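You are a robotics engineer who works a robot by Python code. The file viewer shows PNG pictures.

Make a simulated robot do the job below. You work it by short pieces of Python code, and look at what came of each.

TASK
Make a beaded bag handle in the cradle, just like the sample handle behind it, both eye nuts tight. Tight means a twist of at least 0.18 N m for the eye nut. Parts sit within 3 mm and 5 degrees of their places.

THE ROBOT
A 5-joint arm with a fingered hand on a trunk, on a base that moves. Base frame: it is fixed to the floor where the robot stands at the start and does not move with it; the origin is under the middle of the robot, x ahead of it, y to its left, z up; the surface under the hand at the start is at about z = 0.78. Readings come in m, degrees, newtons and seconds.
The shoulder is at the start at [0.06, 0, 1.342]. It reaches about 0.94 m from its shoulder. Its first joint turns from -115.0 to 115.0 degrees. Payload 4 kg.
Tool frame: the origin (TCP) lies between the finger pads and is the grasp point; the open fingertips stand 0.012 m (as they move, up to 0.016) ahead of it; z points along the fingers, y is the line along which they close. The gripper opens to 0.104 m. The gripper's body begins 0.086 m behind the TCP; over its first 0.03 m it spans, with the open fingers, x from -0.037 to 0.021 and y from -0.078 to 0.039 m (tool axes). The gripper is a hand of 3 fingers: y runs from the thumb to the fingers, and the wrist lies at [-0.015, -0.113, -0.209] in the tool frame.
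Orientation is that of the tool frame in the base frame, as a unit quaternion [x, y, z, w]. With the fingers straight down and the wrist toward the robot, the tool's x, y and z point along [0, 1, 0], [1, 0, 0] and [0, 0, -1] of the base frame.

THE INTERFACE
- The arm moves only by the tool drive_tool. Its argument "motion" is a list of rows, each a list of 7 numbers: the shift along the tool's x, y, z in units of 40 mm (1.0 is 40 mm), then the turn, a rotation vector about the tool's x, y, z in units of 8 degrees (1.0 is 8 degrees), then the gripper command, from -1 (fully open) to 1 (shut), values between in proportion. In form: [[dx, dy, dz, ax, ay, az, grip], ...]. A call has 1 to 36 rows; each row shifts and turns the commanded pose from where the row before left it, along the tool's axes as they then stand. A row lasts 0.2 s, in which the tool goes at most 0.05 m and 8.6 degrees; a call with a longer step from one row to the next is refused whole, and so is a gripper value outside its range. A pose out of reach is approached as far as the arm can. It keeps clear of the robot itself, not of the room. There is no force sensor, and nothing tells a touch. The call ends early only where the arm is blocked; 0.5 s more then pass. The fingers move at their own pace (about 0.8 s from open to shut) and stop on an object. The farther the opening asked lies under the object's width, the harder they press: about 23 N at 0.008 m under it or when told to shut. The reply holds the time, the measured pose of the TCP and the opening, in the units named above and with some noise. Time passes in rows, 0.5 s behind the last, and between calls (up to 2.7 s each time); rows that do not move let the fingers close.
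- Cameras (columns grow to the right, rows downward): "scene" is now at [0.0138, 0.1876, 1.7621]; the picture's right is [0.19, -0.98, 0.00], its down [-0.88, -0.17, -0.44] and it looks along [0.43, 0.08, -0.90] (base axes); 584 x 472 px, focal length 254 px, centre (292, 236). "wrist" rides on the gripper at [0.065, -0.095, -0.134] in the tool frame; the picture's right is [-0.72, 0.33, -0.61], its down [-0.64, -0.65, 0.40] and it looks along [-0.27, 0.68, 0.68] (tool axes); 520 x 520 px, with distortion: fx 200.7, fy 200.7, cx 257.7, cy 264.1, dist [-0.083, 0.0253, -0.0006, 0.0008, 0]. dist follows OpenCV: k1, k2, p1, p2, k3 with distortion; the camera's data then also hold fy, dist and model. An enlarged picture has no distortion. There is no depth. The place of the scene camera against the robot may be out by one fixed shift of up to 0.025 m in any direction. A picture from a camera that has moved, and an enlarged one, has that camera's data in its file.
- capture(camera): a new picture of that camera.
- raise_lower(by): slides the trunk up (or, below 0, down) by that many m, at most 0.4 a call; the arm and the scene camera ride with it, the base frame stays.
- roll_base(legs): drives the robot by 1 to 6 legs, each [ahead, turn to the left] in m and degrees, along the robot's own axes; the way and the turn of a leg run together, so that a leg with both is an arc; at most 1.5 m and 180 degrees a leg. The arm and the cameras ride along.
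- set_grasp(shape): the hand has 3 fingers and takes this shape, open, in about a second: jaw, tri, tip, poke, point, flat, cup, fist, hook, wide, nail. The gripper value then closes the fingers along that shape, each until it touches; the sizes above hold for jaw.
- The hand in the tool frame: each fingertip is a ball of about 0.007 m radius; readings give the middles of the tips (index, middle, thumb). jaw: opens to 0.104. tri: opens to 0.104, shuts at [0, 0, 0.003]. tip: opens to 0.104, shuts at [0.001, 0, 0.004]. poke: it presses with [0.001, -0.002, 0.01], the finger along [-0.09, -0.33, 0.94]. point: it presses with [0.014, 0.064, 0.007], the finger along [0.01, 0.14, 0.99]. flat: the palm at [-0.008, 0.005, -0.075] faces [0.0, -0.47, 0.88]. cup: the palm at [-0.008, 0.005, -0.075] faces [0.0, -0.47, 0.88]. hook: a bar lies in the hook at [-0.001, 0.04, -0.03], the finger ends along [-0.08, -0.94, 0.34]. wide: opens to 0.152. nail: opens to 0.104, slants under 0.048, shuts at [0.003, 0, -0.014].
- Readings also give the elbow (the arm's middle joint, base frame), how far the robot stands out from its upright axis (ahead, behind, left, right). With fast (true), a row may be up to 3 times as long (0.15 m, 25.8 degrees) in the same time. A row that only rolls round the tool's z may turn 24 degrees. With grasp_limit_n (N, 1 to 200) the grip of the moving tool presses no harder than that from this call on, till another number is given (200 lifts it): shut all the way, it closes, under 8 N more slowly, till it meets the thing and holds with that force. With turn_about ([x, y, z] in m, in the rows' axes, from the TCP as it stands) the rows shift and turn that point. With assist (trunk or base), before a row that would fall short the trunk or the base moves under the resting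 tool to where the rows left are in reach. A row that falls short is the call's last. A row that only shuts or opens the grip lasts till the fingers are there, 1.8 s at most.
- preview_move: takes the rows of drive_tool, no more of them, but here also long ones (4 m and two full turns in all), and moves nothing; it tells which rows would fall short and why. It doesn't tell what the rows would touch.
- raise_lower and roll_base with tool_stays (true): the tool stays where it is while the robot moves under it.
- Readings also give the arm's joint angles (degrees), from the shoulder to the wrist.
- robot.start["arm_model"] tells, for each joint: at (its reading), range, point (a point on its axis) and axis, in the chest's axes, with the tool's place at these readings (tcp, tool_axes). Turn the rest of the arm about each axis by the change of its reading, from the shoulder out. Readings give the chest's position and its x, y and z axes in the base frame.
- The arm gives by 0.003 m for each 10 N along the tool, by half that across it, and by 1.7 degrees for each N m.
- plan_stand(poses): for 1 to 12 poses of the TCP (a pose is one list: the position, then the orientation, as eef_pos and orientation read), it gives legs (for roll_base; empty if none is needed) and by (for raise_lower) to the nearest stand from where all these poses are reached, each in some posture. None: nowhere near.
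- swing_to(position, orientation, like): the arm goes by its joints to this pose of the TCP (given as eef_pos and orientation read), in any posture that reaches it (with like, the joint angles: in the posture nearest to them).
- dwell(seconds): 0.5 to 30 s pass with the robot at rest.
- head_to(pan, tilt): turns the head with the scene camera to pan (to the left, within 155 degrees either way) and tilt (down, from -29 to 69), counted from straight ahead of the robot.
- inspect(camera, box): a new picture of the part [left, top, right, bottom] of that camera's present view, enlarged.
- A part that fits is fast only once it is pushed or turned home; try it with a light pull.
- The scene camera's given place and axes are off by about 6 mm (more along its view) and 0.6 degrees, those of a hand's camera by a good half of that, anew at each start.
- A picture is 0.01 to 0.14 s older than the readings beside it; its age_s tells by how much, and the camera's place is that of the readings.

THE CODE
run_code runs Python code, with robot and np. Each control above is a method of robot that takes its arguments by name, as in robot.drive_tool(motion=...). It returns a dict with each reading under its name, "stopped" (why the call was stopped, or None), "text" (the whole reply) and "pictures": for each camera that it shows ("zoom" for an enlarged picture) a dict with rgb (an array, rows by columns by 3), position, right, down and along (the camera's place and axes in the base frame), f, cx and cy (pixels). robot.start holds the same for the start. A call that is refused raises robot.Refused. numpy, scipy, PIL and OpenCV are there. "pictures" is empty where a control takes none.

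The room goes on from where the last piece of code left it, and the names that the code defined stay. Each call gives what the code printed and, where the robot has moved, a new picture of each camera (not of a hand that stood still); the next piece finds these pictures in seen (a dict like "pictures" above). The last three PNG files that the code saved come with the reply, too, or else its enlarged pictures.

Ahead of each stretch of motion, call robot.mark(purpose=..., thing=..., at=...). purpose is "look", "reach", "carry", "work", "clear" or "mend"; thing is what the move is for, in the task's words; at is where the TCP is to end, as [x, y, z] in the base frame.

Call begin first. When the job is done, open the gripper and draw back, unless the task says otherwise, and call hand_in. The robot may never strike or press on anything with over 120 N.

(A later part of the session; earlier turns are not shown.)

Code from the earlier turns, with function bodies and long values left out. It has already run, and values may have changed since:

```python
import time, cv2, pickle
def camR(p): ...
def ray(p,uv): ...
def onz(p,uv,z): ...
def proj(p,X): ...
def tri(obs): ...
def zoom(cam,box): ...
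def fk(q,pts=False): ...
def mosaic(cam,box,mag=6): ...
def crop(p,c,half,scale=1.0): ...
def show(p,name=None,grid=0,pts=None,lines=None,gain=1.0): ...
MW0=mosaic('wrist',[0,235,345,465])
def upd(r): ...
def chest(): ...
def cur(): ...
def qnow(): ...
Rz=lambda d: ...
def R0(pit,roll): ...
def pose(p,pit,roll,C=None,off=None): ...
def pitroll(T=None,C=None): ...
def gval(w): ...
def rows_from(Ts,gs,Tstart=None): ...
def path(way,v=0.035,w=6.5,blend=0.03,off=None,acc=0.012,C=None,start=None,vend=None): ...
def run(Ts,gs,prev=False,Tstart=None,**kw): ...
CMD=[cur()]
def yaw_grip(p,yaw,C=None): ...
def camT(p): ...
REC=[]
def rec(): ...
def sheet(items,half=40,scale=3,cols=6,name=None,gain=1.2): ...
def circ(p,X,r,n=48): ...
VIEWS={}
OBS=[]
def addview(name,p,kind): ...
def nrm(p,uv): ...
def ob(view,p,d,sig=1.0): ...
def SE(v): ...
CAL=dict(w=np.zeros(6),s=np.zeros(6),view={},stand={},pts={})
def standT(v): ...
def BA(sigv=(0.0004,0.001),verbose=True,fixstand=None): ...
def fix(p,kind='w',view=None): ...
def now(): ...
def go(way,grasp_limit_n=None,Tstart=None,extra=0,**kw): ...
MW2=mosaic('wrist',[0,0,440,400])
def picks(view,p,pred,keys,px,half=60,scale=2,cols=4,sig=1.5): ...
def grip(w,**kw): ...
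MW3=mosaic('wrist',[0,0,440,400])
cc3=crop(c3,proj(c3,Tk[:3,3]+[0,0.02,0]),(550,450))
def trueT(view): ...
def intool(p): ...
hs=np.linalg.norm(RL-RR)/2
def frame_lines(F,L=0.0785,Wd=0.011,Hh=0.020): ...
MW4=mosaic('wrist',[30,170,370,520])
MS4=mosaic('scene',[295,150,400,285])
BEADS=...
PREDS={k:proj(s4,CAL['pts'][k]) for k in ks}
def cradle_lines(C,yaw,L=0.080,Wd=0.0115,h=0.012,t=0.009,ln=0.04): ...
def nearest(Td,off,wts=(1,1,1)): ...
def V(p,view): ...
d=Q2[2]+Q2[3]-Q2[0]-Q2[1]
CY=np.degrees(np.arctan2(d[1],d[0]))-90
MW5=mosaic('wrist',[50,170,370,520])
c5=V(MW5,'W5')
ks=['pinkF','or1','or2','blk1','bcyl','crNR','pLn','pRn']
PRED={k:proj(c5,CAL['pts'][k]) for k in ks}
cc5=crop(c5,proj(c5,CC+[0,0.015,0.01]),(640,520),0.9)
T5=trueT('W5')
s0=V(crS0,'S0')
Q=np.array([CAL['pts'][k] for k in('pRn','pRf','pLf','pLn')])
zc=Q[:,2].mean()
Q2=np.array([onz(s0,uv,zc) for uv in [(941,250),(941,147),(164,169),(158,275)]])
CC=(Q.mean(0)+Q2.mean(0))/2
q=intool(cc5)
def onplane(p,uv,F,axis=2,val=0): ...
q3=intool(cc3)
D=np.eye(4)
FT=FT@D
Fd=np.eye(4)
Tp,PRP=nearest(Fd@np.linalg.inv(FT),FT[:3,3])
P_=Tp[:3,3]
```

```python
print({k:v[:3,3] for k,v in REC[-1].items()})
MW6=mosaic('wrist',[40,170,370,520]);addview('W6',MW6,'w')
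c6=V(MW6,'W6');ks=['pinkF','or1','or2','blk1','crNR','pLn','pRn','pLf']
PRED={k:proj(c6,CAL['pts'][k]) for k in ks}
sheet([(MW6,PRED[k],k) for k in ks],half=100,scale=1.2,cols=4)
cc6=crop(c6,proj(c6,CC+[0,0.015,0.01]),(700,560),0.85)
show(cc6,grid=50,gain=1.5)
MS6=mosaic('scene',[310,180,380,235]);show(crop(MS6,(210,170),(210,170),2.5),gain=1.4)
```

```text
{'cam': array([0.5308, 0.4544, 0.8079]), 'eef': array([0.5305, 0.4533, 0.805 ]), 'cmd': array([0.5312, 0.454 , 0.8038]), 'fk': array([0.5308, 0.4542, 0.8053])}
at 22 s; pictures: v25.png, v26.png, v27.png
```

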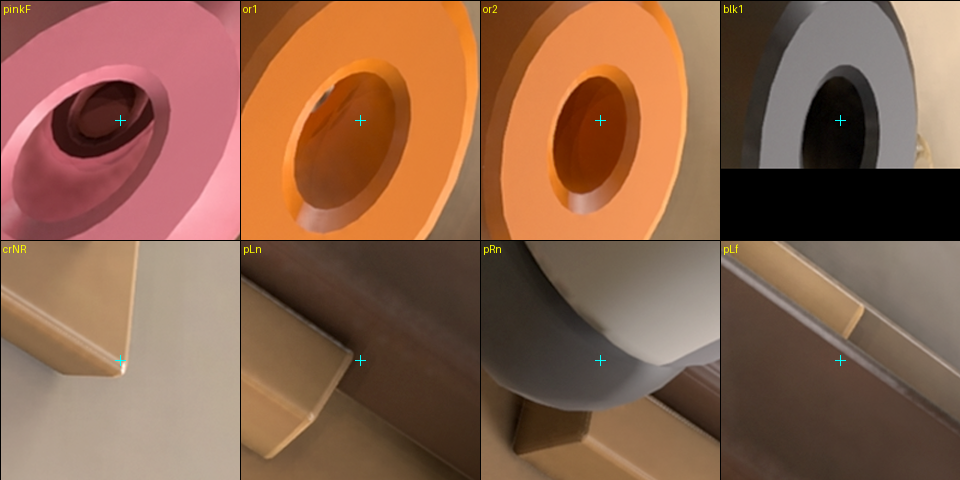

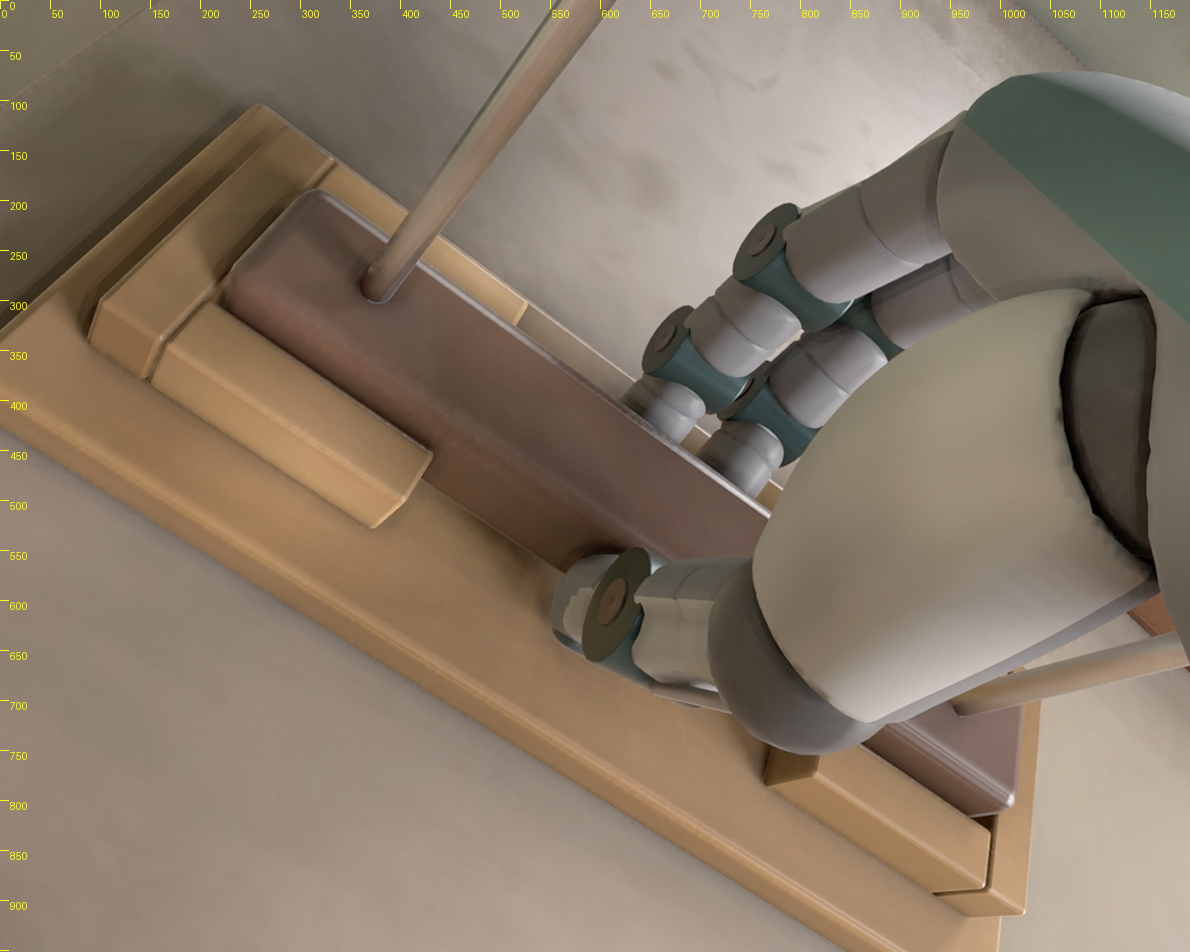

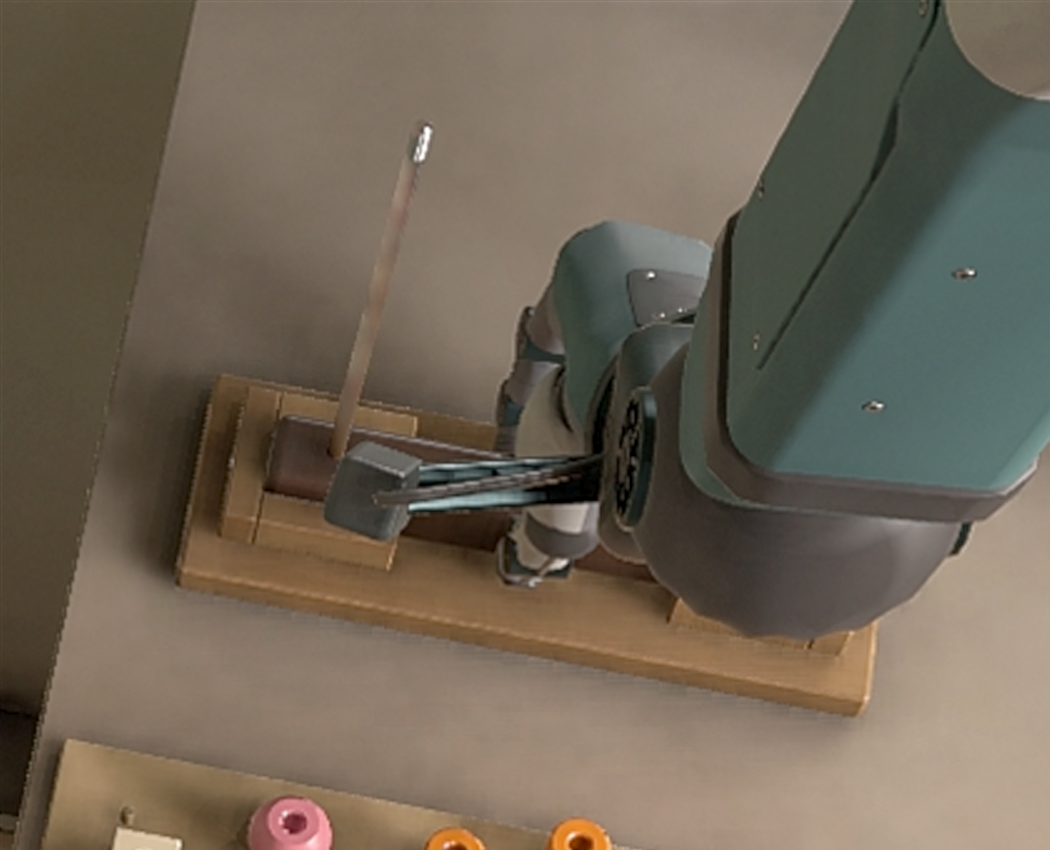

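```python
picks('W6',MW6,PRED,ks,dict(pinkF=(84,150),or1=(347,146),or2=(594,139),blk1=(838,142),crNR=(122,366),pLn=(352,352)),half=100,scale=1.2,sig=3)
BA(sigv=(0.001,0.0015));print(trueT('W6')[:3,3])
BP={k:CAL['pts'][k].copy() for k in BEADS};ZB=np.mean([v[2] for v in BP.values()]);print(ZB)
gi=dict(pinkF=(1,0),or1=(2,0),gcube=(6,0),ccubeN=(0,1),ccylL=(1,1),blk2=(3,1),pinkM=(4,1),pinkR=(6,1),bcubeN=(3,2),cball=(4,2))
A=np.array([[1,*v] for v in gi.values()],float);B=np.array([BP[k][:2] for k in gi]);Gd=np.linalg.lstsq(A,B,rcond=None)[0];print(Gd,((A@Gd-B)*1e3).round(1).tolist())
PINS=np.array([np.array([1,i,j])@Gd for i in range(7) for j in range(3)])
# cube headings and sizes from the scene picture
s4=V(MS4,'S4')
def sp(k,x,y):
    i=(BEADS+['ring1','pin16']).index(k);return onz(s4,PREDS[k]+(np.array([x-(i%6)*192,y-(i//6)*192])-96)/4,ZB)
CYAW={}
for k,c in dict(ccubeN=[(68,41),(175,40),(179,138),(70,139)],ccubeF=[(274,36),(375,53),(362,146),(259,128)],bcubeF=[(71,227),(175,236),(171,331),(65,321)],bcubeN=[(262,223),(369,235),(363,334),(254,322)],gcube=[(267,606),(371,626),(363,721),(259,700)]).items():
    P=np.array([sp(k,*v) for v in c]);d=P[0]-P[1]+P[3]-P[2];e=P[0]-P[3]+P[1]-P[2];CYAW[k]=(np.degrees(np.arctan2(d[1],d[0]))-90+np.degrees(np.arctan2(e[1],e[0])))/2;print(k,CYAW[k].round(1),np.linalg.norm(d)/2,np.linalg.norm(e)/2)
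print('cyl',np.linalg.norm(sp('ccylL',455,90)-sp('ccylL',552,90)),'ball',np.linalg.norm(sp('pinkM',232,490)-sp('pinkM',371,490)))
def kind(k): return 'cube' if 'cube' in k else 'cyl' if k[:3] in('ccy','bcy','blk') or k[:2]=='or' else 'ball'
RAD=dict(cube=0.009,cyl=0.008,ball=0.011);BH=0.018
def sdf(k,P):
    d=P-BP[k]+[0,0,BH/2];t=kind(k)
    if t=='ball': return np.maximum(np.linalg.norm(d,axis=1)-0.011,np.abs(d[:,2])-BH/2)
    if t=='cube': q=np.abs(d@Rz(CYAW[k]))-0.009
    else: q=np.c_[np.hypot(d[:,0],d[:,1])-0.008,np.abs(d[:,2])-BH/2]
    return np.linalg.norm(np.maximum(q,0),axis=1)+np.minimum(q.max(1),0)
def fingers(w):
    P=[]
    for x,sg in((0.006,1),(-0.011,1),(0,-1)):
        for h in (0,0.004,0.008,0.012): P.append([x,sg*(w/2+0.007+0.36*h),0.0037-h])
    return np.array(P)
SH=lambda:(chest()@[0.06,0,0,1])[:3]
def azim(p): d=np.array(p)[:2]-SH()[:2];return np.degrees(np.arctan2(d[1],d[0])-np.arcsin(0.015/np.linalg.norm(d)))
def gpose(k,psi,w,h=0.0105,dx=-0.0012,dy=0):
    c=BP[k].copy();c[2]=ZB-BH+h;pr=yaw_grip(c,azim(c)+psi);off=np.array([dx,dy,0.0037]);return pose(c,*pr,off=off)[0],pr,c,off
def clear(k,rest,psi,w,**kw):
    T=gpose(k,psi,w,**kw)[0];P=fingers(w)@T[:3,:3].T+T[:3,3]
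    c={o:sdf(o,P).min()-0.007 for o in rest if o!=k};o=min(c,key=c.get)
    pn=min(np.linalg.norm(P-np.r_[p,ZB-BH+0.003],axis=1).min() for p in PINS)-0.0085
    return c[o],o,pn,(P[:,2].min()-0.007-(ZB-BH))
for k in BEADS:
    if k in('bcyl','crack','cball','gcube'): continue
    w=2*RAD[kind(k)]+0.007
    print(k,'az',azim(BP[k]).round(0),[(ps,round(clear(k,BEADS,ps,w)[0]*1e3,1),clear(k,BEADS,ps,w)[1]) for ps in(-15,0,15)],'pin',round(clear(k,BEADS,0,w)[2]*1e3,1))
print([azim(CC+Rz(CY)@[0,s,0]) for s in(hs,-hs)])
```

```text
rms 0.35 wrist mm [-0.4 -2.   0.1] +- [0.6 0.6 1.4] deg [ 0.04 -0.03 -0.11] +- [0.18 0.16 0.16] 
scene mm [ 5.3 11.7  6.7] deg [ 0.1  -0.36 -0.58] stands {0: array([ 0.001 ,  0.0005, -0.0001])}
tips [-0.6 -0.2 -0.6 -0.8  1.4  0.9 -1.2  0.2  0.3 -0.   0.7 -0.3]
bad []
view corr {'W3': [0.05, -0.23, -0.5, 0.03, 0.03, -0.02], 'W4': [-0.23, 0.2, -0.57, -0.0, 0.01, 0.01], 'S4': [-0.53, 0.07, 0.11, -0.0, -0.06, 0.01], 'W5': [0.21, 0.09, 0.16, 0.04, -0.03, -0.05], 'W6': [0.12, 0.14, 1.08, -0.02, 0.03, 0.02]}
[0.5316 0.4541 0.8072]
0.8035346299425651
[[ 0.3926  0.5158]
 [ 0.0117 -0.0427]
 [-0.044  -0.011 ]] [[-2.9, -2.7], [-1.6, -1.7], [2.0, 1.8], [7.9, 7.5], [-3.2, -2.7], [-1.3, -1.0], [-0.2, -0.1], [1.6, 1.7], [-1.7, -2.4], [-0.7, -0.3]]
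ccubeN 26.3 0.018286118117494643 0.018112453694889147
ccubeF 15.8 0.017695955153565084 0.017933233524594656
bcubeF 20.0 0.017839668198446495 0.01785804806949326
bcubeN 18.5 0.017751293879492522 0.01764949417555936
gcube 13.6 0.017405914373079343 0.017944963245399008
cyl 0.016450463104386547 ball 0.023238289418693037
ccubeN az 36.0 [(-15, np.float64(-2.2), 'ccubeF'), (0, np.float64(-2.4), 'ccubeF'), (15, np.float64(-0.8), 'ccubeF')] pin 4.4
ccubeF az 34.0 [(-15, np.float64(-0.8), 'ccubeN'), (0, np.float64(-0.8), 'ccubeN'), (15, np.float64(0.6), 'ccubeN')] pin 2.3
ccylL az 31.0 [(-15, np.float64(8.7), 'pinkF'), (0, np.float64(6.0), 'pinkF'), (15, np.float64(2.9), 'ccubeF')] pin 7.8
pinkF az 29.0 [(-15, np.float64(5.0), 'ccylL'), (0, np.float64(6.2), 'ccylL'), (15, np.float64(8.7), 'ccylL')] pin 10.8
pinkN az 31.0 [(-15, np.float64(14.4), 'grL'), (0, np.float64(18.8), 'ccylL'), (15, np.float64(17.1), 'ccylL')] pin 5.2
grL az 24.0 [(-15, np.float64(-5.2), 'bcubeF'), (0, np.float64(-5.2), 'bcubeF'), (15, np.float64(-6.1), 'bcubeF')] pin 4.7
bcubeF az 24.0 [(-15, np.float64(-6.1), 'or1'), (0, np.float64(-11.2), 'or1'), (15, np.float64(-10.5), 'or1')] pin -0.9
bcubeN az 19.0 [(-15, np.float64(6.5), 'blk2'), (0, np.float64(6.8), 'blk2'), (15, np.float64(5.9), 'blk2')] pin 10.4
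or1 az 23.0 [(-15, np.float64(-10.3), 'bcubeF'), (0, np.float64(-9.5), 'bcubeF'), (15, np.float64(-5.1), 'bcubeF')] pin 9.6
or2 az 19.0 [(-15, np.float64(-7.8), 'bcyl'), (0, np.float64(-6.6), 'bcyl'), (15, np.float64(-4.1), 'bcyl')] pin 7.3
blk1 az 14.0 [(-15, np.float64(17.0), 'blk2'), (0, np.float64(16.0), 'or2'), (15, np.float64(9.5), 'or2')] pin 15.4
blk2 az 18.0 [(-15, np.float64(0.4), 'bcyl'), (0, np.float64(-4.4), 'bcyl'), (15, np.float64(-4.0), 'bcyl')] pin 10.1
pinkM az 11.0 [(-15, np.float64(-0.9), 'ccylR'), (0, np.float64(-5.1), 'ccylR'), (15, np.float64(-1.7), 'ccylR')] pin 14.1
ccylR az 10.0 [(-15, np.float64(-1.0), 'pinkM'), (0, np.float64(0.2), 'pinkM'), (15, np.float64(3.1), 'pinkM')] pin 4.4
grR az 4.0 [(-15, np.float64(4.3), 'crack'), (0, np.float64(5.3), 'crack'), (15, np.float64(4.2), 'crack')] pin -0.0
pinkR az -2.0 [(-15, np.float64(5.1), 'gcube'), (0, np.float64(3.2), 'gcube'), (15, np.float64(3.6), 'gcube')] pin 13.5
[np.float64(26.561922498640826), np.float64(13.82931263284453)]
at 22 s; pictures: none, as the robot has not moved
```

```python
RAD['ball']=0.0115
gi.pop('ccubeN');A=np.array([[1,*v] for v in gi.values()],float);B=np.array([BP[k][:2] for k in gi]);Gd=np.linalg.lstsq(A,B,rcond=None)[0];print(Gd,((A@Gd-B)*1e3).round(1).tolist())
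PINS=np.array([np.array([1,i,j])@Gd for i in range(7) for j in range(3)])
REST=list(BEADS)
Rc=Rz(CY)
robot.mark(purpose='clear',thing='handle frame',at=[0.53,0.452,0.85])
Tst=CMD[0].copy()
grip(0.036)
T,pr1,c1,off1=gpose('blk1',0,0.026);P1=T[:3,3];print(P1,pr1)
robot.mark(purpose='reach',thing='black tube bead',at=P1.round(4).tolist())
p0=Tst[:3,3]
r=go([(*(p0+[0,-0.002,0.045]),*PRP,0.036),(*(p0+Rc@[-0.065,-0.005,0.055]),143,3,0.03),(*(P1+[0,0,0.032]),*pr1,0.026)],v=0.03,acc=0.01,vend=0.008,Tstart=Tst)
print({k:v[:3,3] for k,v in REC[-1].items()})
```

```text
[[ 0.3963  0.5193]
 [ 0.0108 -0.0437]
 [-0.0435 -0.0106]] [[-0.1, -0.1], [0.2, -0.1], [-0.1, -0.2], [-0.0, 0.3], [-0.0, 0.1], [0.1, 0.1], [-0.0, 0.2], [-0.0, -0.8], [-0.0, 0.4]]
t 23.1 open 0.039 [[0.0063, 0.0238, 0.0039], [-0.0113, 0.0256, 0.0031], [-0.0004, -0.0271, 0.0031]] [0.5283, 0.4535, 0.8043]
[0.4361 0.3658 0.7997] [143.0337   0.0155]
t 25.6 pos [0.4352 0.3666 0.8303] err mm [-0.9  0.8 -1.4] deg [ 0.26 -0.21  0.07] open 0.0255
   cam-cmd mm [-0.6  1.   0.1] deg [ 0.18 -0.3   0.04] 10 rows
{'cam': array([0.4355, 0.3668, 0.8318]), 'eef': array([0.4352, 0.3666, 0.8303]), 'cmd': array([0.4361, 0.3658, 0.8317]), 'fk': array([0.4357, 0.3673, 0.8303])}
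at 26 s; pictures: scene, wrist
```

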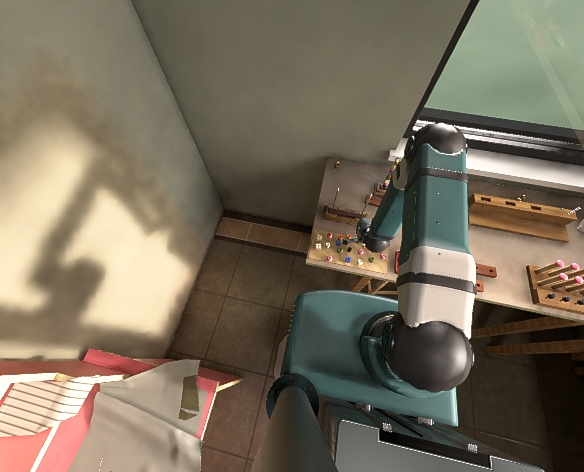

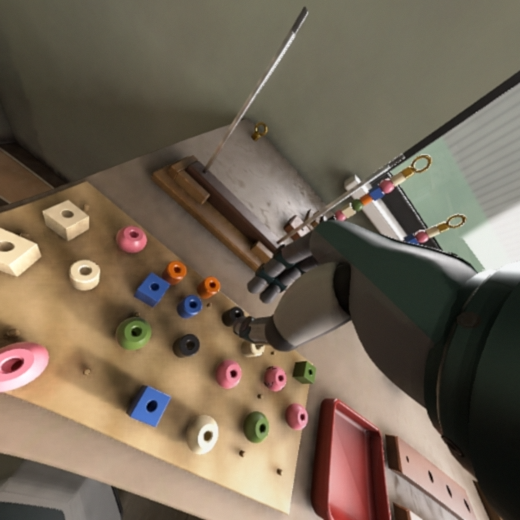

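```python
from scipy.signal import fftconvolve
def rectify(p,c,half,res,R=np.eye(3)):
    n=int(half/res);g=np.arange(-n,n+1)*res;X,Y=np.meshgrid(g,g)
    P=c+X.ravel()[:,None]*R[:,0]+Y.ravel()[:,None]*R[:,1];uv=proj(p,P).reshape(2*n+1,2*n+1,2).astype(np.float32)
    return cv2.remap(p['rgb'],uv[...,0]-0.5,uv[...,1]-0.5,cv2.INTER_CUBIC),n
def ringfit(img,radii,res,search,wts=None):
    a=cv2.GaussianBlur(np.log(img.astype(np.float32)+20),(0,0),1.2)
    gx=cv2.Sobel(a,cv2.CV_32F,1,0)/8;gy=cv2.Sobel(a,cv2.CV_32F,0,1)/8
    z=((gx+1j*gy)**2).sum(2);m=np.abs(z);z=z/(m+1e-12)*np.tanh(np.sqrt(m)/0.02)
    k=int(max(radii)/res)+5;X,Y=np.meshgrid(np.arange(-k,k+1),np.arange(-k,k+1));rr=np.hypot(X,Y);K=0
    for r_,w_ in zip(radii,wts or [1]*len(radii)):
        g=np.exp(-(rr-r_/res)**2/(2*1.2**2));K=K+w_*g/g.sum()
    K=K*np.exp(-2j*np.arctan2(Y,X))/sum(wts or [1]*len(radii));s=fftconvolve(z,K,'same').real;n=img.shape[0]//2;h=int(search/res)
    w=s[n-h:n+h+1,n-h:n+h+1];iy,ix=np.unravel_index(w.argmax(),w.shape)
    return np.array([ix-h,iy-h])*res,w.max()
t0=time.time();MW7=mosaic('wrist',[0,0,420,470]);print(time.time()-t0)
c7=fix(MW7);tiles=[]
for k in ['ccubeF','ccylL','pinkF','grL','bcubeF','bcubeN','or2','blk2','pinkM','cball','grR','gcube']:
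    im,n=rectify(c7,BP[k],0.013,0.0001);tiles.append(im)
    sc=[(round(r_*1e3,1),round(ringfit(im,[r_],0.0001,0.004)[1],2)) for r_ in np.arange(0.0028,0.0082,0.0002)]
    print(k,sorted(sc,key=lambda v:-v[1])[:5])
show(np.vstack([np.hstack(tiles[i:i+4]) for i in(0,4,8)]),gain=1.2)
cr7=crop(c7,proj(c7,CC+[0,0,0.085]),(900,900),0.6);show(cr7,grid=50,gain=1.3)
MS7=mosaic('scene',[310,175,400,235]);cs7=crop(MS7,(270,180),(270,180),2);show(cs7,grid=50,gain=1.3)
```

```text
135.16156435012817
ccubeF [(np.float64(3.4), np.float64(0.92)), (np.float64(3.2), np.float64(0.91)), (np.float64(3.6), np.float64(0.85)), (np.float64(3.0), np.float64(0.84)), (np.float64(3.8), np.float64(0.78))]
ccylL [(np.float64(3.0), np.float64(0.86)), (np.float64(7.6), np.float64(0.86)), (np.float64(7.4), np.float64(0.85)), (np.float64(3.2), np.float64(0.83)), (np.float64(4.0), np.float64(0.81))]
pinkF [(np.float64(3.0), np.float64(0.89)), (np.float64(7.2), np.float64(0.86)), (np.float64(3.2), np.float64(0.85)), (np.float64(4.0), np.float64(0.84)), (np.float64(3.8), np.float64(0.8))]
grL [(np.float64(7.2), np.float64(0.9)), (np.float64(4.0), np.float64(0.87)), (np.float64(3.0), np.float64(0.81)), (np.float64(3.4), np.float64(0.79)), (np.float64(7.0), np.float64(0.79))]
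bcubeF [(np.float64(3.4), np.float64(0.97)), (np.float64(3.2), np.float64(0.94)), (np.float64(3.0), np.float64(0.91)), (np.float64(3.6), np.float64(0.9)), (np.float64(3.8), np.float64(0.88))]
bcubeN [(np.float64(3.4), np.float64(0.98)), (np.float64(3.0), np.float64(0.96)), (np.float64(3.2), np.float64(0.96)), (np.float64(3.6), np.float64(0.93)), (np.float64(3.8), np.float64(0.9))]
or2 [(np.float64(7.4), np.float64(0.97)), (np.float64(7.6), np.float64(0.97)), (np.float64(3.0), np.float64(0.95)), (np.float64(4.0), np.float64(0.94)), (np.float64(7.8), np.float64(0.94))]
blk2 [(np.float64(7.4), np.float64(0.86)), (np.float64(7.6), np.float64(0.86)), (np.float64(4.0), np.float64(0.77)), (np.float64(7.8), np.float64(0.77)), (np.float64(3.0), np.float64(0.75))]
pinkM [(np.float64(3.0), np.float64(0.99)), (np.float64(2.8), np.float64(0.91)), (np.float64(3.2), np.float64(0.9)), (np.float64(3.8), np.float64(0.85)), (np.float64(7.2), np.float64(0.84))]
cball [(np.float64(3.0), np.float64(0.98)), (np.float64(2.8), np.float64(0.9)), (np.float64(3.2), np.float64(0.89)), (np.float64(3.6), np.float64(0.85)), (np.float64(3.8), np.float64(0.82))]
grR [(np.float64(3.0), np.float64(0.96)), (np.float64(7.2), np.float64(0.88)), (np.float64(2.8), np.float64(0.85)), (np.float64(3.8), np.float64(0.83)), (np.float64(7.0), np.float64(0.83))]
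gcube [(np.float64(3.2), np.float64(0.96)), (np.float64(3.0), np.float64(0.93)), (np.float64(3.6), np.float64(0.9)), (np.float64(3.4), np.float64(0.89)), (np.float64(3.8), np.float64(0.84))]
at 26 s; pictures: v28.png, v29.png, v30.png
```

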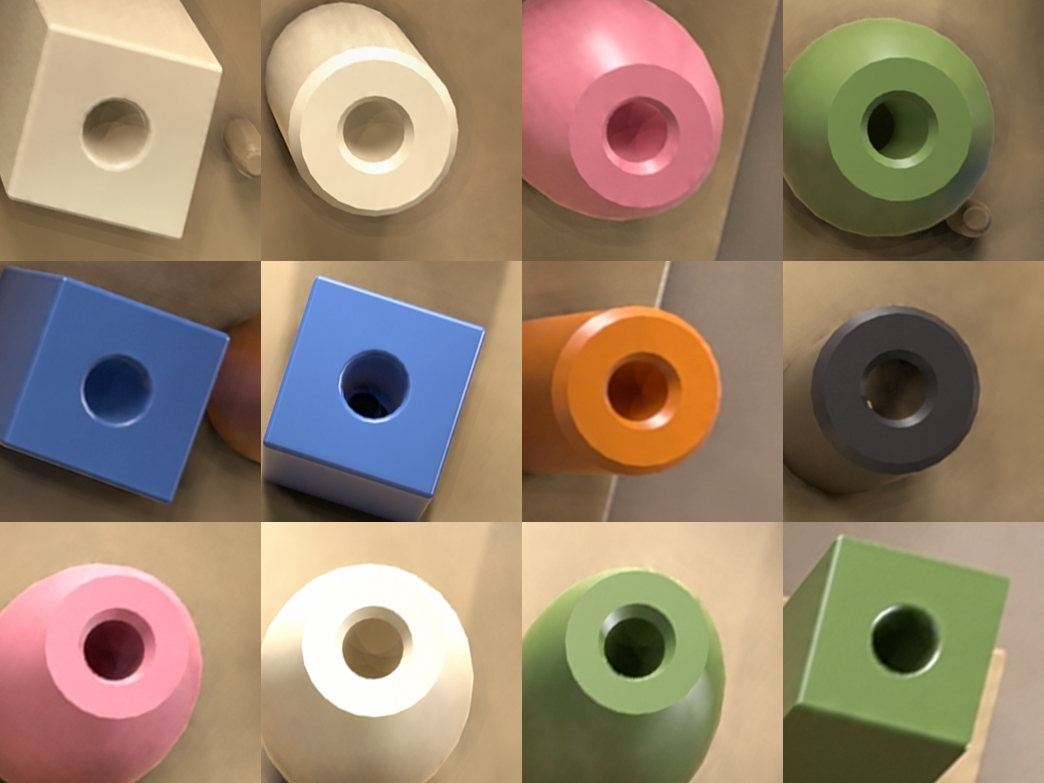

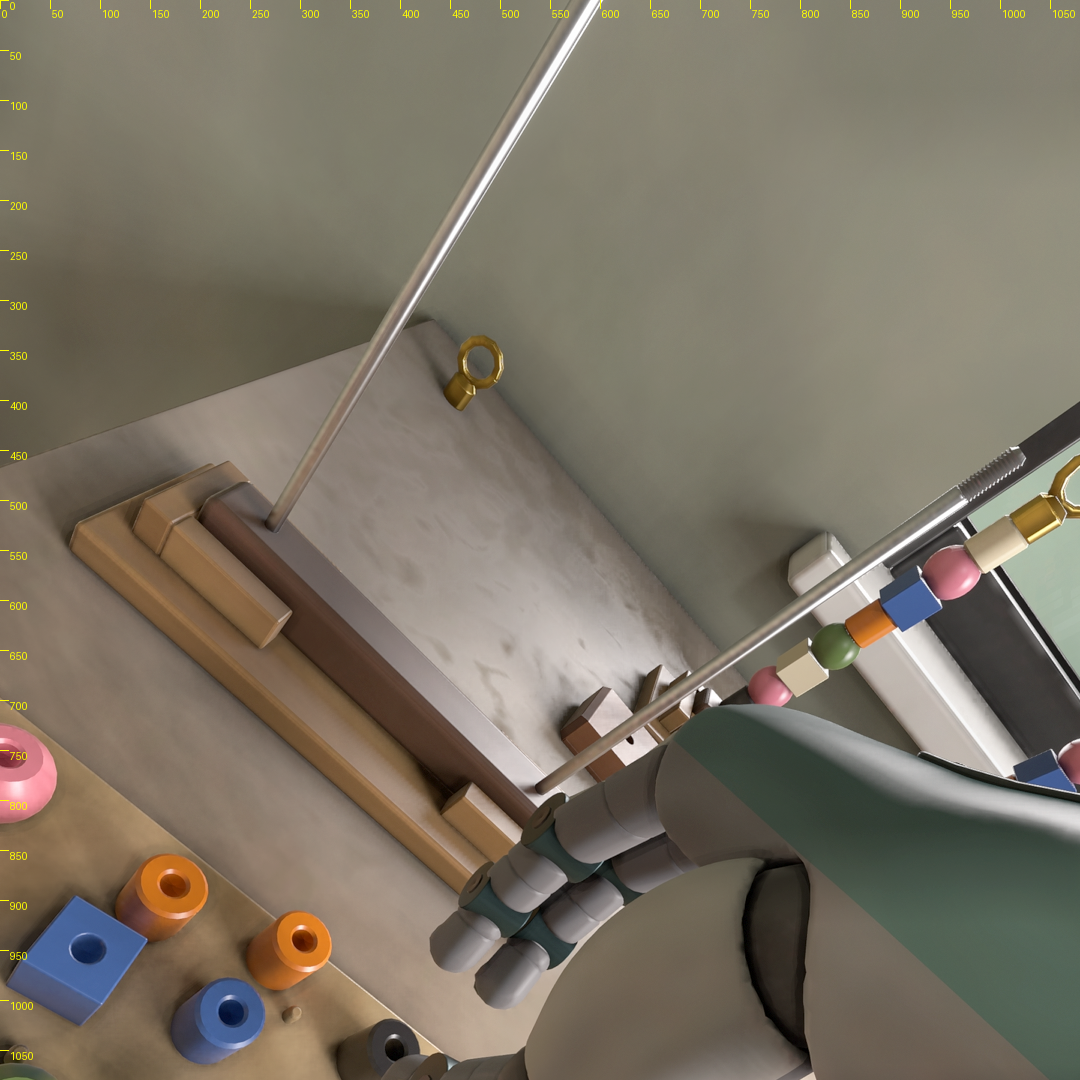

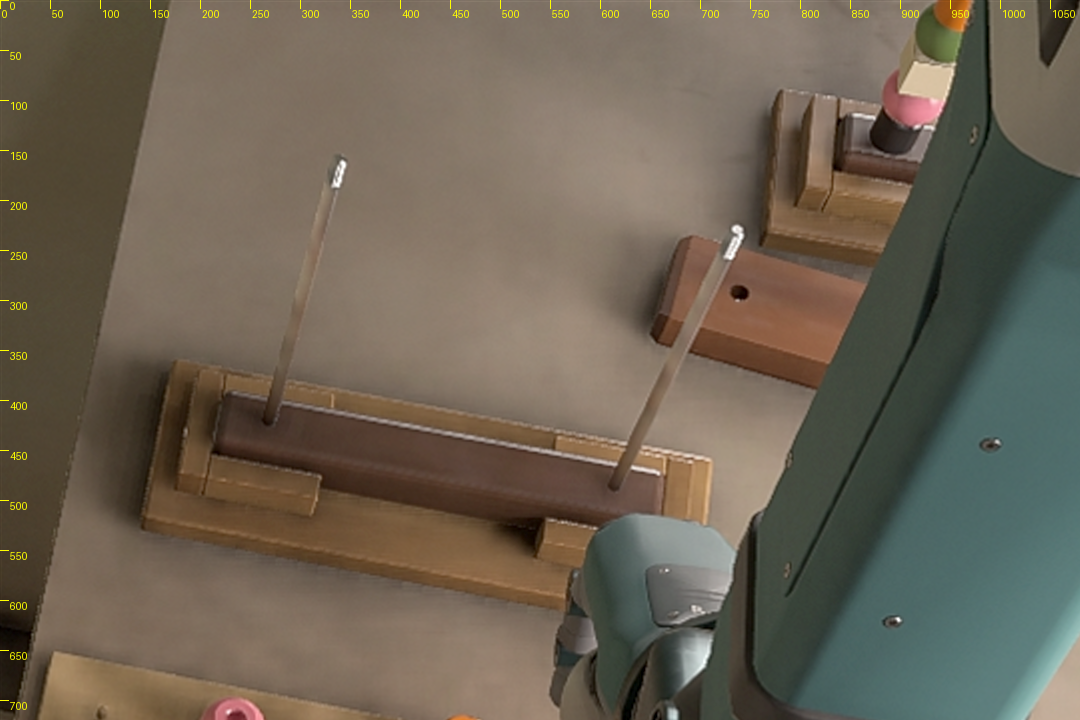

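```python
RINGS=dict(ball=[0.00395,0.0072],cyl=[0.00395,0.00745],cube=[0.00335])
def findbeads(p,keys,minsc=0.6,search=0.004):
    out={}
    for k in keys:
        uv=proj(p,BP[k]);h,w=p['rgb'].shape[:2]
        if (BP[k]-p['position'])@p['along']<0.02 or not(0<uv[0]<w and 0<uv[1]<h): continue
        dist=np.linalg.norm(BP[k]-p['position']);res=max(0.0001,0.6*dist/p['f'])
        im,n=rectify(p,BP[k],0.0135,res);d,sc=ringfit(im,RINGS[kind(k)],res,search)
        if sc>minsc: out[k]=(proj(p,BP[k]+[d[0],d[1],0]),sc,d)
    return out
def reobs(view,p,keys,sig=1.0,**kw):
    global OBS
    c=V(p,view);f=findbeads(c,keys,**kw);OBS[:]=[o for o in OBS if not(o[0]==view and o[1] in f)]
    for k,(uv,sc,d) in f.items():
        n=nrm(c,uv);OBS.append((view,k,n,sig*(1+n@n)**0.75/1200))
    print(view,{k:(round(v[1],2),(v[2]*1e3).round(1).tolist()) for k,v in f.items()})
addview('W7',MW7,'w');addview('S7',MS7,'s')
for v,p in [('W0',MW0),('W4',MW4),('W5',MW5),('W6',MW6),('W7',MW7),('W3',MW3),('W2',MW2)]: reobs(v,p,BEADS,search=0.003 if v=='W7' else 0.0015)
ob('W7',cr7,dict(ring1=(480,362),h1=(630,741),pLn=(291,613),pRn=(468,785),bL=(273,524),bR=(542,787)),2)
ob('S7',cs7,dict(h1=(739,293),pLn=(321,476),bL=(270,421),bR=(615,484),tL=(341,160),tR=(738,230)),0.8)
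BA(sigv=(0.001,0.0015));print(CAL['pts']['bL'],CAL['pts']['bR'])
c7=V(MW7,'W7');ks=['tL','tR','bL','bR'];PRED=dict(tL=proj(c7,CAL['pts']['bL']+[0,0,0.155]),tR=proj(c7,CAL['pts']['bR']+[0,0,0.155]),bL=proj(c7,CAL['pts']['bL']),bR=proj(c7,CAL['pts']['bR']))
sheet([(MW7,PRED[k],k) for k in ks],half=80,scale=3,cols=2)
```

```text
W0 {'ccubeN': (np.float64(0.9), [0.2, -0.4]), 'ccubeF': (np.float64(0.93), [0.0, -0.7]), 'ccylL': (np.float64(0.82), [0.2, 0.6]), 'pinkF': (np.float64(0.82), [0.4, 0.7]), 'pinkN': (np.float64(0.82), [0.4, 0.8]), 'grL': (np.float64(0.85), [0.4, 0.8]), 'bcubeF': (np.float64(0.92), [0.2, -0.4]), 'bcubeN': (np.float64(0.93), [0.0, -0.5]), 'or1': (np.float64(0.9), [0.4, 0.6]), 'or2': (np.float64(0.9), [0.4, 0.6]), 'bcyl': (np.float64(0.89), [0.4, 0.8]), 'blk1': (np.float64(0.83), [0.4, 0.6]), 'blk2': (np.float64(0.83), [0.2, 0.6]), 'pinkM': (np.float64(0.84), [0.2, 0.4]), 'ccylR': (np.float64(0.83), [0.4, 0.6]), 'crack': (np.float64(0.85), [0.6, 0.4]), 'grR': (np.float64(0.88), [0.2, 0.5]), 'pinkR': (np.float64(0.86), [0.5, 0.4]), 'gcube': (np.float64(0.94), [0.4, -0.2])}
W4 {'ccubeN': (np.float64(0.96), [0.0, -0.5]), 'ccubeF': (np.float64(0.96), [0.0, -0.5]), 'ccylL': (np.float64(0.84), [-0.1, 0.1]), 'pinkF': (np.float64(0.83), [0.1, 0.0]), 'pinkN': (np.float64(0.85), [0.1, 0.0]), 'grL': (np.float64(0.84), [0.1, -0.1]), 'bcubeF': (np.float64(0.97), [0.1, -0.5]), 'bcubeN': (np.float64(0.97), [0.1, -0.2]), 'or1': (np.float64(0.93), [0.4, 0.0]), 'or2': (np.float64(0.96), [0.3, 0.1]), 'bcyl': (np.float64(0.91), [0.1, -0.1]), 'blk1': (np.float64(0.82), [0.1, 0.0]), 'blk2': (np.float64(0.8), [-0.1, 0.0]), 'pinkM': (np.float64(0.81), [0.0, 0.0]), 'cball': (np.float64(0.74), [-0.1, -0.4]), 'ccylR': (np.float64(0.86), [0.0, 0.0]), 'crack': (np.float64(0.79), [0.0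, -0.3]), 'grR': (np.float64(0.82), [-0.2, -0.2]), 'pinkR': (np.float64(0.79), [0.0, -0.2]), 'gcube': (np.float64(0.91), [0.0, 0.2])}
W5 {'pinkF': (np.float64(0.85), [-0.6, -0.1]), 'bcubeF': (np.float64(0.82), [-0.1, -0.3]), 'or1': (np.float64(0.91), [-0.2, -0.2]), 'or2': (np.float64(0.92), [-0.2, -0.1]), 'bcyl': (np.float64(0.68), [-0.5, -0.4]), 'blk1': (np.float64(0.9), [-0.2, -0.3])}
W6 {'pinkF': (np.float64(0.84), [-0.2, 0.0]), 'or1': (np.float64(0.9), [0.1, -0.1]), 'or2': (np.float64(0.92), [0.1, 0.0])}
W7 {'ccubeF': (np.float64(0.93), [-1.5, -0.1]), 'ccylL': (np.float64(0.86), [-1.6, 0.5]), 'pinkF': (np.float64(0.86), [-1.1, 0.6]), 'pinkN': (np.float64(0.71), [-1.8, 0.2]), 'grL': (np.float64(0.89), [-1.4, -0.1]), 'bcubeF': (np.float64(0.97), [-1.3, -0.4]), 'bcubeN': (np.float64(0.98), [-1.6, -0.7]), 'or1': (np.float64(0.94), [-0.8, 0.2]), 'or2': (np.float64(0.95), [-0.9, 0.0]), 'bcyl': (np.float64(0.9), [-1.1, 0.0]), 'blk2': (np.float64(0.84), [-1.4, -0.3]), 'pinkM': (np.float64(0.84), [-1.3, -0.6]), 'cball': (np.float64(0.6), [-1.7, -0.9]), 'crack': (np.float64(0.83), [-1.0, -1.1]), 'grR': (np.float64(0.85), [-1.6, -1.1]), 'pinkR': (np.float64(0.81), [-1.1, -1.3]), 'gcube': (np.float64(0.9), [-0.9, -1.2])}
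W3 {'pinkR': (np.float64(0.81), [0.0, 0.0]), 'gcube': (np.float64(0.97), [0.1, -0.5])}
W2 {'gcube': (np.float64(0.96), [0.2, 0.0])}
rms 0.38 wrist mm [-0.5 -2.2  0.3] +- [0.6 0.6 1.4] deg [-0.02  0.01 -0.01] +- [0.18 0.14 0.15] 
scene mm [ 3.5 11.   5.7] deg [ 0.08 -0.3  -0.47] stands {0: array([ 0.0001, -0.0001,  0.    ])}
tips [-0.6 -0.2 -0.6 -0.9  1.5  1.  -1.2  0.1  0.3 -0.1  0.8 -0.2]
bad []
view corr {'S4': [-0.35, 0.12, 0.0, -0.0, -0.04, 0.0], 'W5': [0.27, 0.19, 0.18, 0.01, -0.01, -0.01], 'W6': [0.17, 0.37, 0.65, -0.01, 0.0, -0.0], 'W7': [0.0, -0.18, 1.11, 0.05, 0.04, 0.01], 'S7': [-0.32, -0.01, -0.04, 0.0, -0.03, 0.0]}
[0.5157 0.5095 0.8167] [0.5462 0.3901 0.816 ]
at 26 s; pictures: v31.png
```

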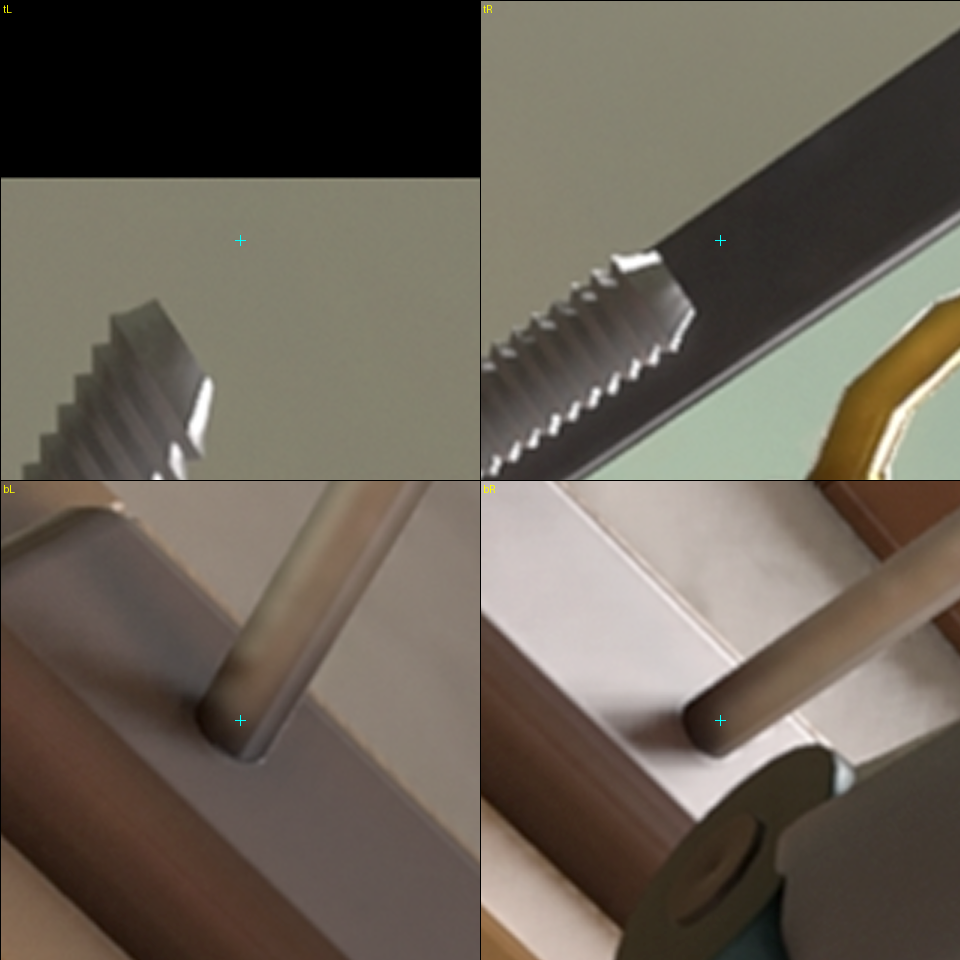

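```python
OBS[:]=[o for o in OBS if not(o[0]=='W7' and o[1] in('bL','bR'))]
picks('W7',MW7,PRED,ks,dict(tL=(183,338),tR=(676,282),bL=(234,734),bR=(714,727)),half=80,scale=3,cols=2,sig=1.5)
BA(sigv=(0.001,0.0015))
for k in ks: print(k,CAL['pts'][k],(CAL['sd'][k]*1e3).round(1))
c7=V(MW7,'W7');print([onz(c7,PRED[k]+(np.array(v)-240)/3,0.812) for k,v in(('bL',(234,254)),('bR',(234,247)))])
for k in BEADS: BP[k]=CAL['pts'][k].copy()
print({k:round(v[2],4) for k,v in BP.items()})
for v,i in zip(['W1','W2','W3','W4','W5','W6','W7'],range(7)):
    Tt=trueT(v);print(v,Tt[:3,3],{k:((t[:3,3]-Tt[:3,3])*1e3).round(1).tolist() for k,t in REC[i].items()})
print(len(REC))
```

```text
rms 0.38 wrist mm [-0.5 -2.2  0.3] +- [0.6 0.6 1.4] deg [-0.02  0.   -0.01] +- [0.18 0.14 0.15] 
scene mm [ 2.2 11.2  6. ] deg [ 0.08 -0.24 -0.49] stands {0: array([ 0.0001, -0.0001, -0.    ])}
tips [-0.6 -0.2 -0.6 -0.9  1.5  1.  -1.2  0.1  0.3 -0.1  0.8 -0.2]
bad []
view corr {'S4': [-0.28, 0.09, 0.08, -0.0, -0.04, 0.0], 'W5': [0.28, 0.19, 0.18, 0.01, -0.01, -0.01], 'W6': [0.16, 0.38, 0.65, -0.01, 0.0, -0.01], 'W7': [0.04, -0.18, 1.09, 0.05, 0.04, 0.01], 'S7': [-0.43, 0.04, -0.05, -0.0, -0.03, -0.0]}
tL [0.5167 0.5099 0.9693] [1.7 0.9 1.3]
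tR [0.5469 0.3896 0.9691] [1.7 0.9 1.2]
bL [0.5164 0.5098 0.8151] [2.  1.1 2. ]
bR [0.5468 0.3899 0.8148] [2.3 0.9 2.1]
[array([0.5203, 0.5119, 0.812 ]), array([0.5508, 0.3895, 0.812 ])]
{'ccubeN': np.float64(0.8035), 'ccubeF': np.float64(0.8038), 'ccylL': np.float64(0.8041), 'pinkF': np.float64(0.8042), 'pinkN': np.float64(0.8039), 'grL': np.float64(0.8039), 'bcubeF': np.float64(0.8032), 'bcubeN': np.float64(0.8034), 'or1': np.float64(0.8042), 'or2': np.float64(0.8042), 'bcyl': np.float64(0.8039), 'blk1': np.float64(0.8039), 'blk2': np.float64(0.804), 'pinkM': np.float64(0.8039), 'cball': np.float64(0.8035), 'ccylR': np.float64(0.8037), 'crack': np.float64(0.8036), 'grR': np.float64(0.8038), 'pinkR': np.float64(0.8036), 'gcube': np.float64(0.8033)}
W1 [0.5341 0.1448 0.9901] {'cam': [0.6, -1.1, -0.0], 'eef': [-1.5, 0.3, -1.6], 'cmd': [0.9, 0.2, -0.1], 'fk': [-0.8, -1.3, -0.7]}
W2 [0.5508 0.1551 0.7961] {'cam': [0.1, 0.3, 0.2], 'eef': [-3.3, 1.1, -1.8], 'cmd': [-0.7, -1.7, -0.6], 'fk': [-1.5, -1.3, -0.9]}
W3 [0.5004 0.1001 0.8896] {'cam': [0.1, -0.3, -0.4], 'eef': [-3.7, -0.2, -0.7], 'cmd': [-0.4, -0.1, 0.4], 'fk': [-1.5, -0.9, 0.3]}
W4 [0.4175 0.451  0.8902] {'cam': [1.1, -0.1, -0.7], 'eef': [-1.4, 0.4, -1.2], 'cmd': [82.5, -351.0, -0.2], 'fk': [-1.7, -0.8, -2.6]}
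W5 [0.5244 0.452  0.8243] {'cam': [-0.2, 0.3, 0.1], 'eef': [-1.8, 1.5, -1.8], 'cmd': [1.9, 0.1, -0.8], 'fk': [-1.9, -1.2, -2.6]}
W6 [0.5312 0.454  0.8074] {'cam': [-0.3, 0.4, 0.5], 'eef': [-0.7, -0.7, -2.4], 'cmd': [0.1, 0.1, -3.6], 'fk': [-0.4, 0.2, -2.1]}
W7 [0.4366 0.3669 0.8313] {'cam': [-1.1, -0.1, 0.5], 'eef': [-1.4, -0.3, -1.0], 'cmd': [-0.5, -1.1, 0.5], 'fk': [-0.9, 0.4, -1.0]}
7
at 26 s; pictures: none, as the robot has not moved
```

```python
ZB=0.8039;TIP=dict(L=CAL['pts']['tL'].copy(),R=CAL['pts']['tR'].copy())
T,pr1,c1,off1=gpose('blk1',0,0.026);P1=T[:3,3]
r=go([(*P1,*pr1,0.026)],v=0.015,acc=0.008,vend=0.005,Tstart=trueT('W7'))
grip(0.0,grasp_limit_n=8)
BOT=np.linalg.inv(CMD[0])@np.r_[BP['blk1']-[0,0,BH],1];BOT=BOT[:3];print(BOT)
tp=TIP['R'];robot.mark(purpose='carry',thing='black tube bead onto the right rod',at=(tp+[0,0,-0.005]).round(4).tolist())
b0=BP['blk1']-[0,0,BH];dr=(tp-b0)*[1,1,0];dr/=np.linalg.norm(dr)
r=go([(*(b0+[0,0,0.04]),*pr1,0),(*(tp-dr*0.055+[0,0,0.018]),*pr1,0),(*(tp-dr*0.004+[0,0,0.014]),*pr1,0),(*(tp+[0,0,0.005]),*pr1,0)],off=BOT,v=0.035,acc=0.012,vend=0.005,blend=0.015,Tstart=CMD[0].copy())
REST.remove('blk1');print(r['fingertips'])
```

```text
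t 27.2 pos [0.4342 0.3656 0.7983] err mm [-1.4 -0.3 -1.8] deg [-0.21  0.3   0.13] open 0.0256
   cam-cmd mm [-0.4 -0.2 -0.9] deg [-0.08  0.2   0.13] 5 rows
t 28.8 open 0.008 [[0.0055, 0.0142, 0.0038], [-0.0107, 0.0105, 0.0032], [0.0006, -0.0108, 0.0029]] [0.4342, 0.3656, 0.7984]
[-0.0012  0.      0.0142]
t 31.9 pos [0.5454 0.3914 0.9866] err mm [-1.2  0.7 -1.6] deg [ 0.11  0.34 -0.28] open 0.0079
   cam-cmd mm [ 0.5 -0.1 -1. ] deg [ 0.13  0.26 -0.25] 13 rows
[[0.0055, 0.0142, 0.0038], [-0.0113, 0.009, 0.0044], [0.0006, -0.0108, 0.0029]]
at 32 s; pictures: scene, wrist
```

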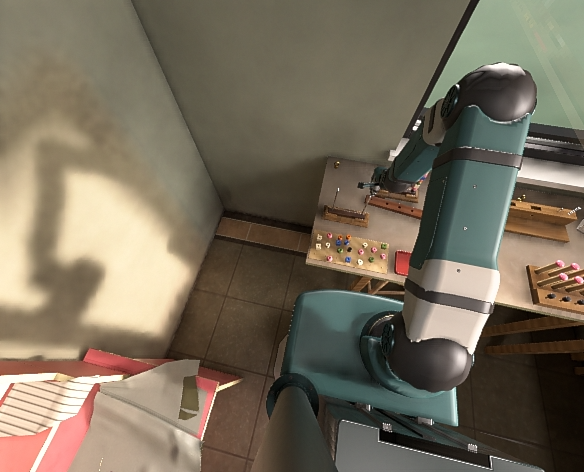

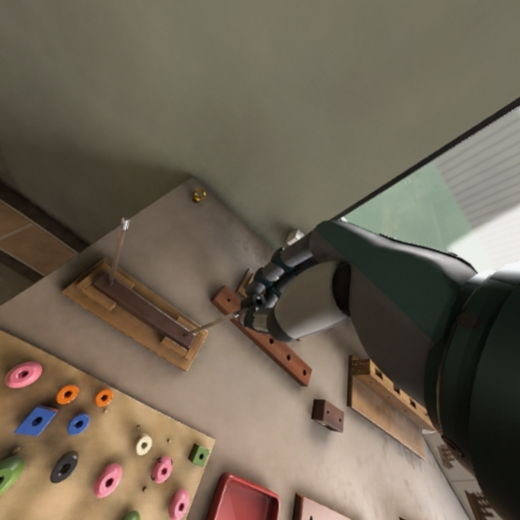

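```python
zw=zoom('wrist',[215,260,301,346]);q=intool(zw)
show(crop(q,(260,260),260,2),grid=50,gain=1.8)
s=fix(seen['scene'],'s');u=proj(s,tp+[0,0,0.01]);zs=zoom('scene',[u[0]-48,u[1]-39,u[0]+49,u[1]+39]);zs=fix(zs,'s')
show(crop(zs,proj(zs,tp+[0,0,0.01]),100,4),gain=1.6)
```

```text
at 32 s; pictures: v32.png, v33.png
```

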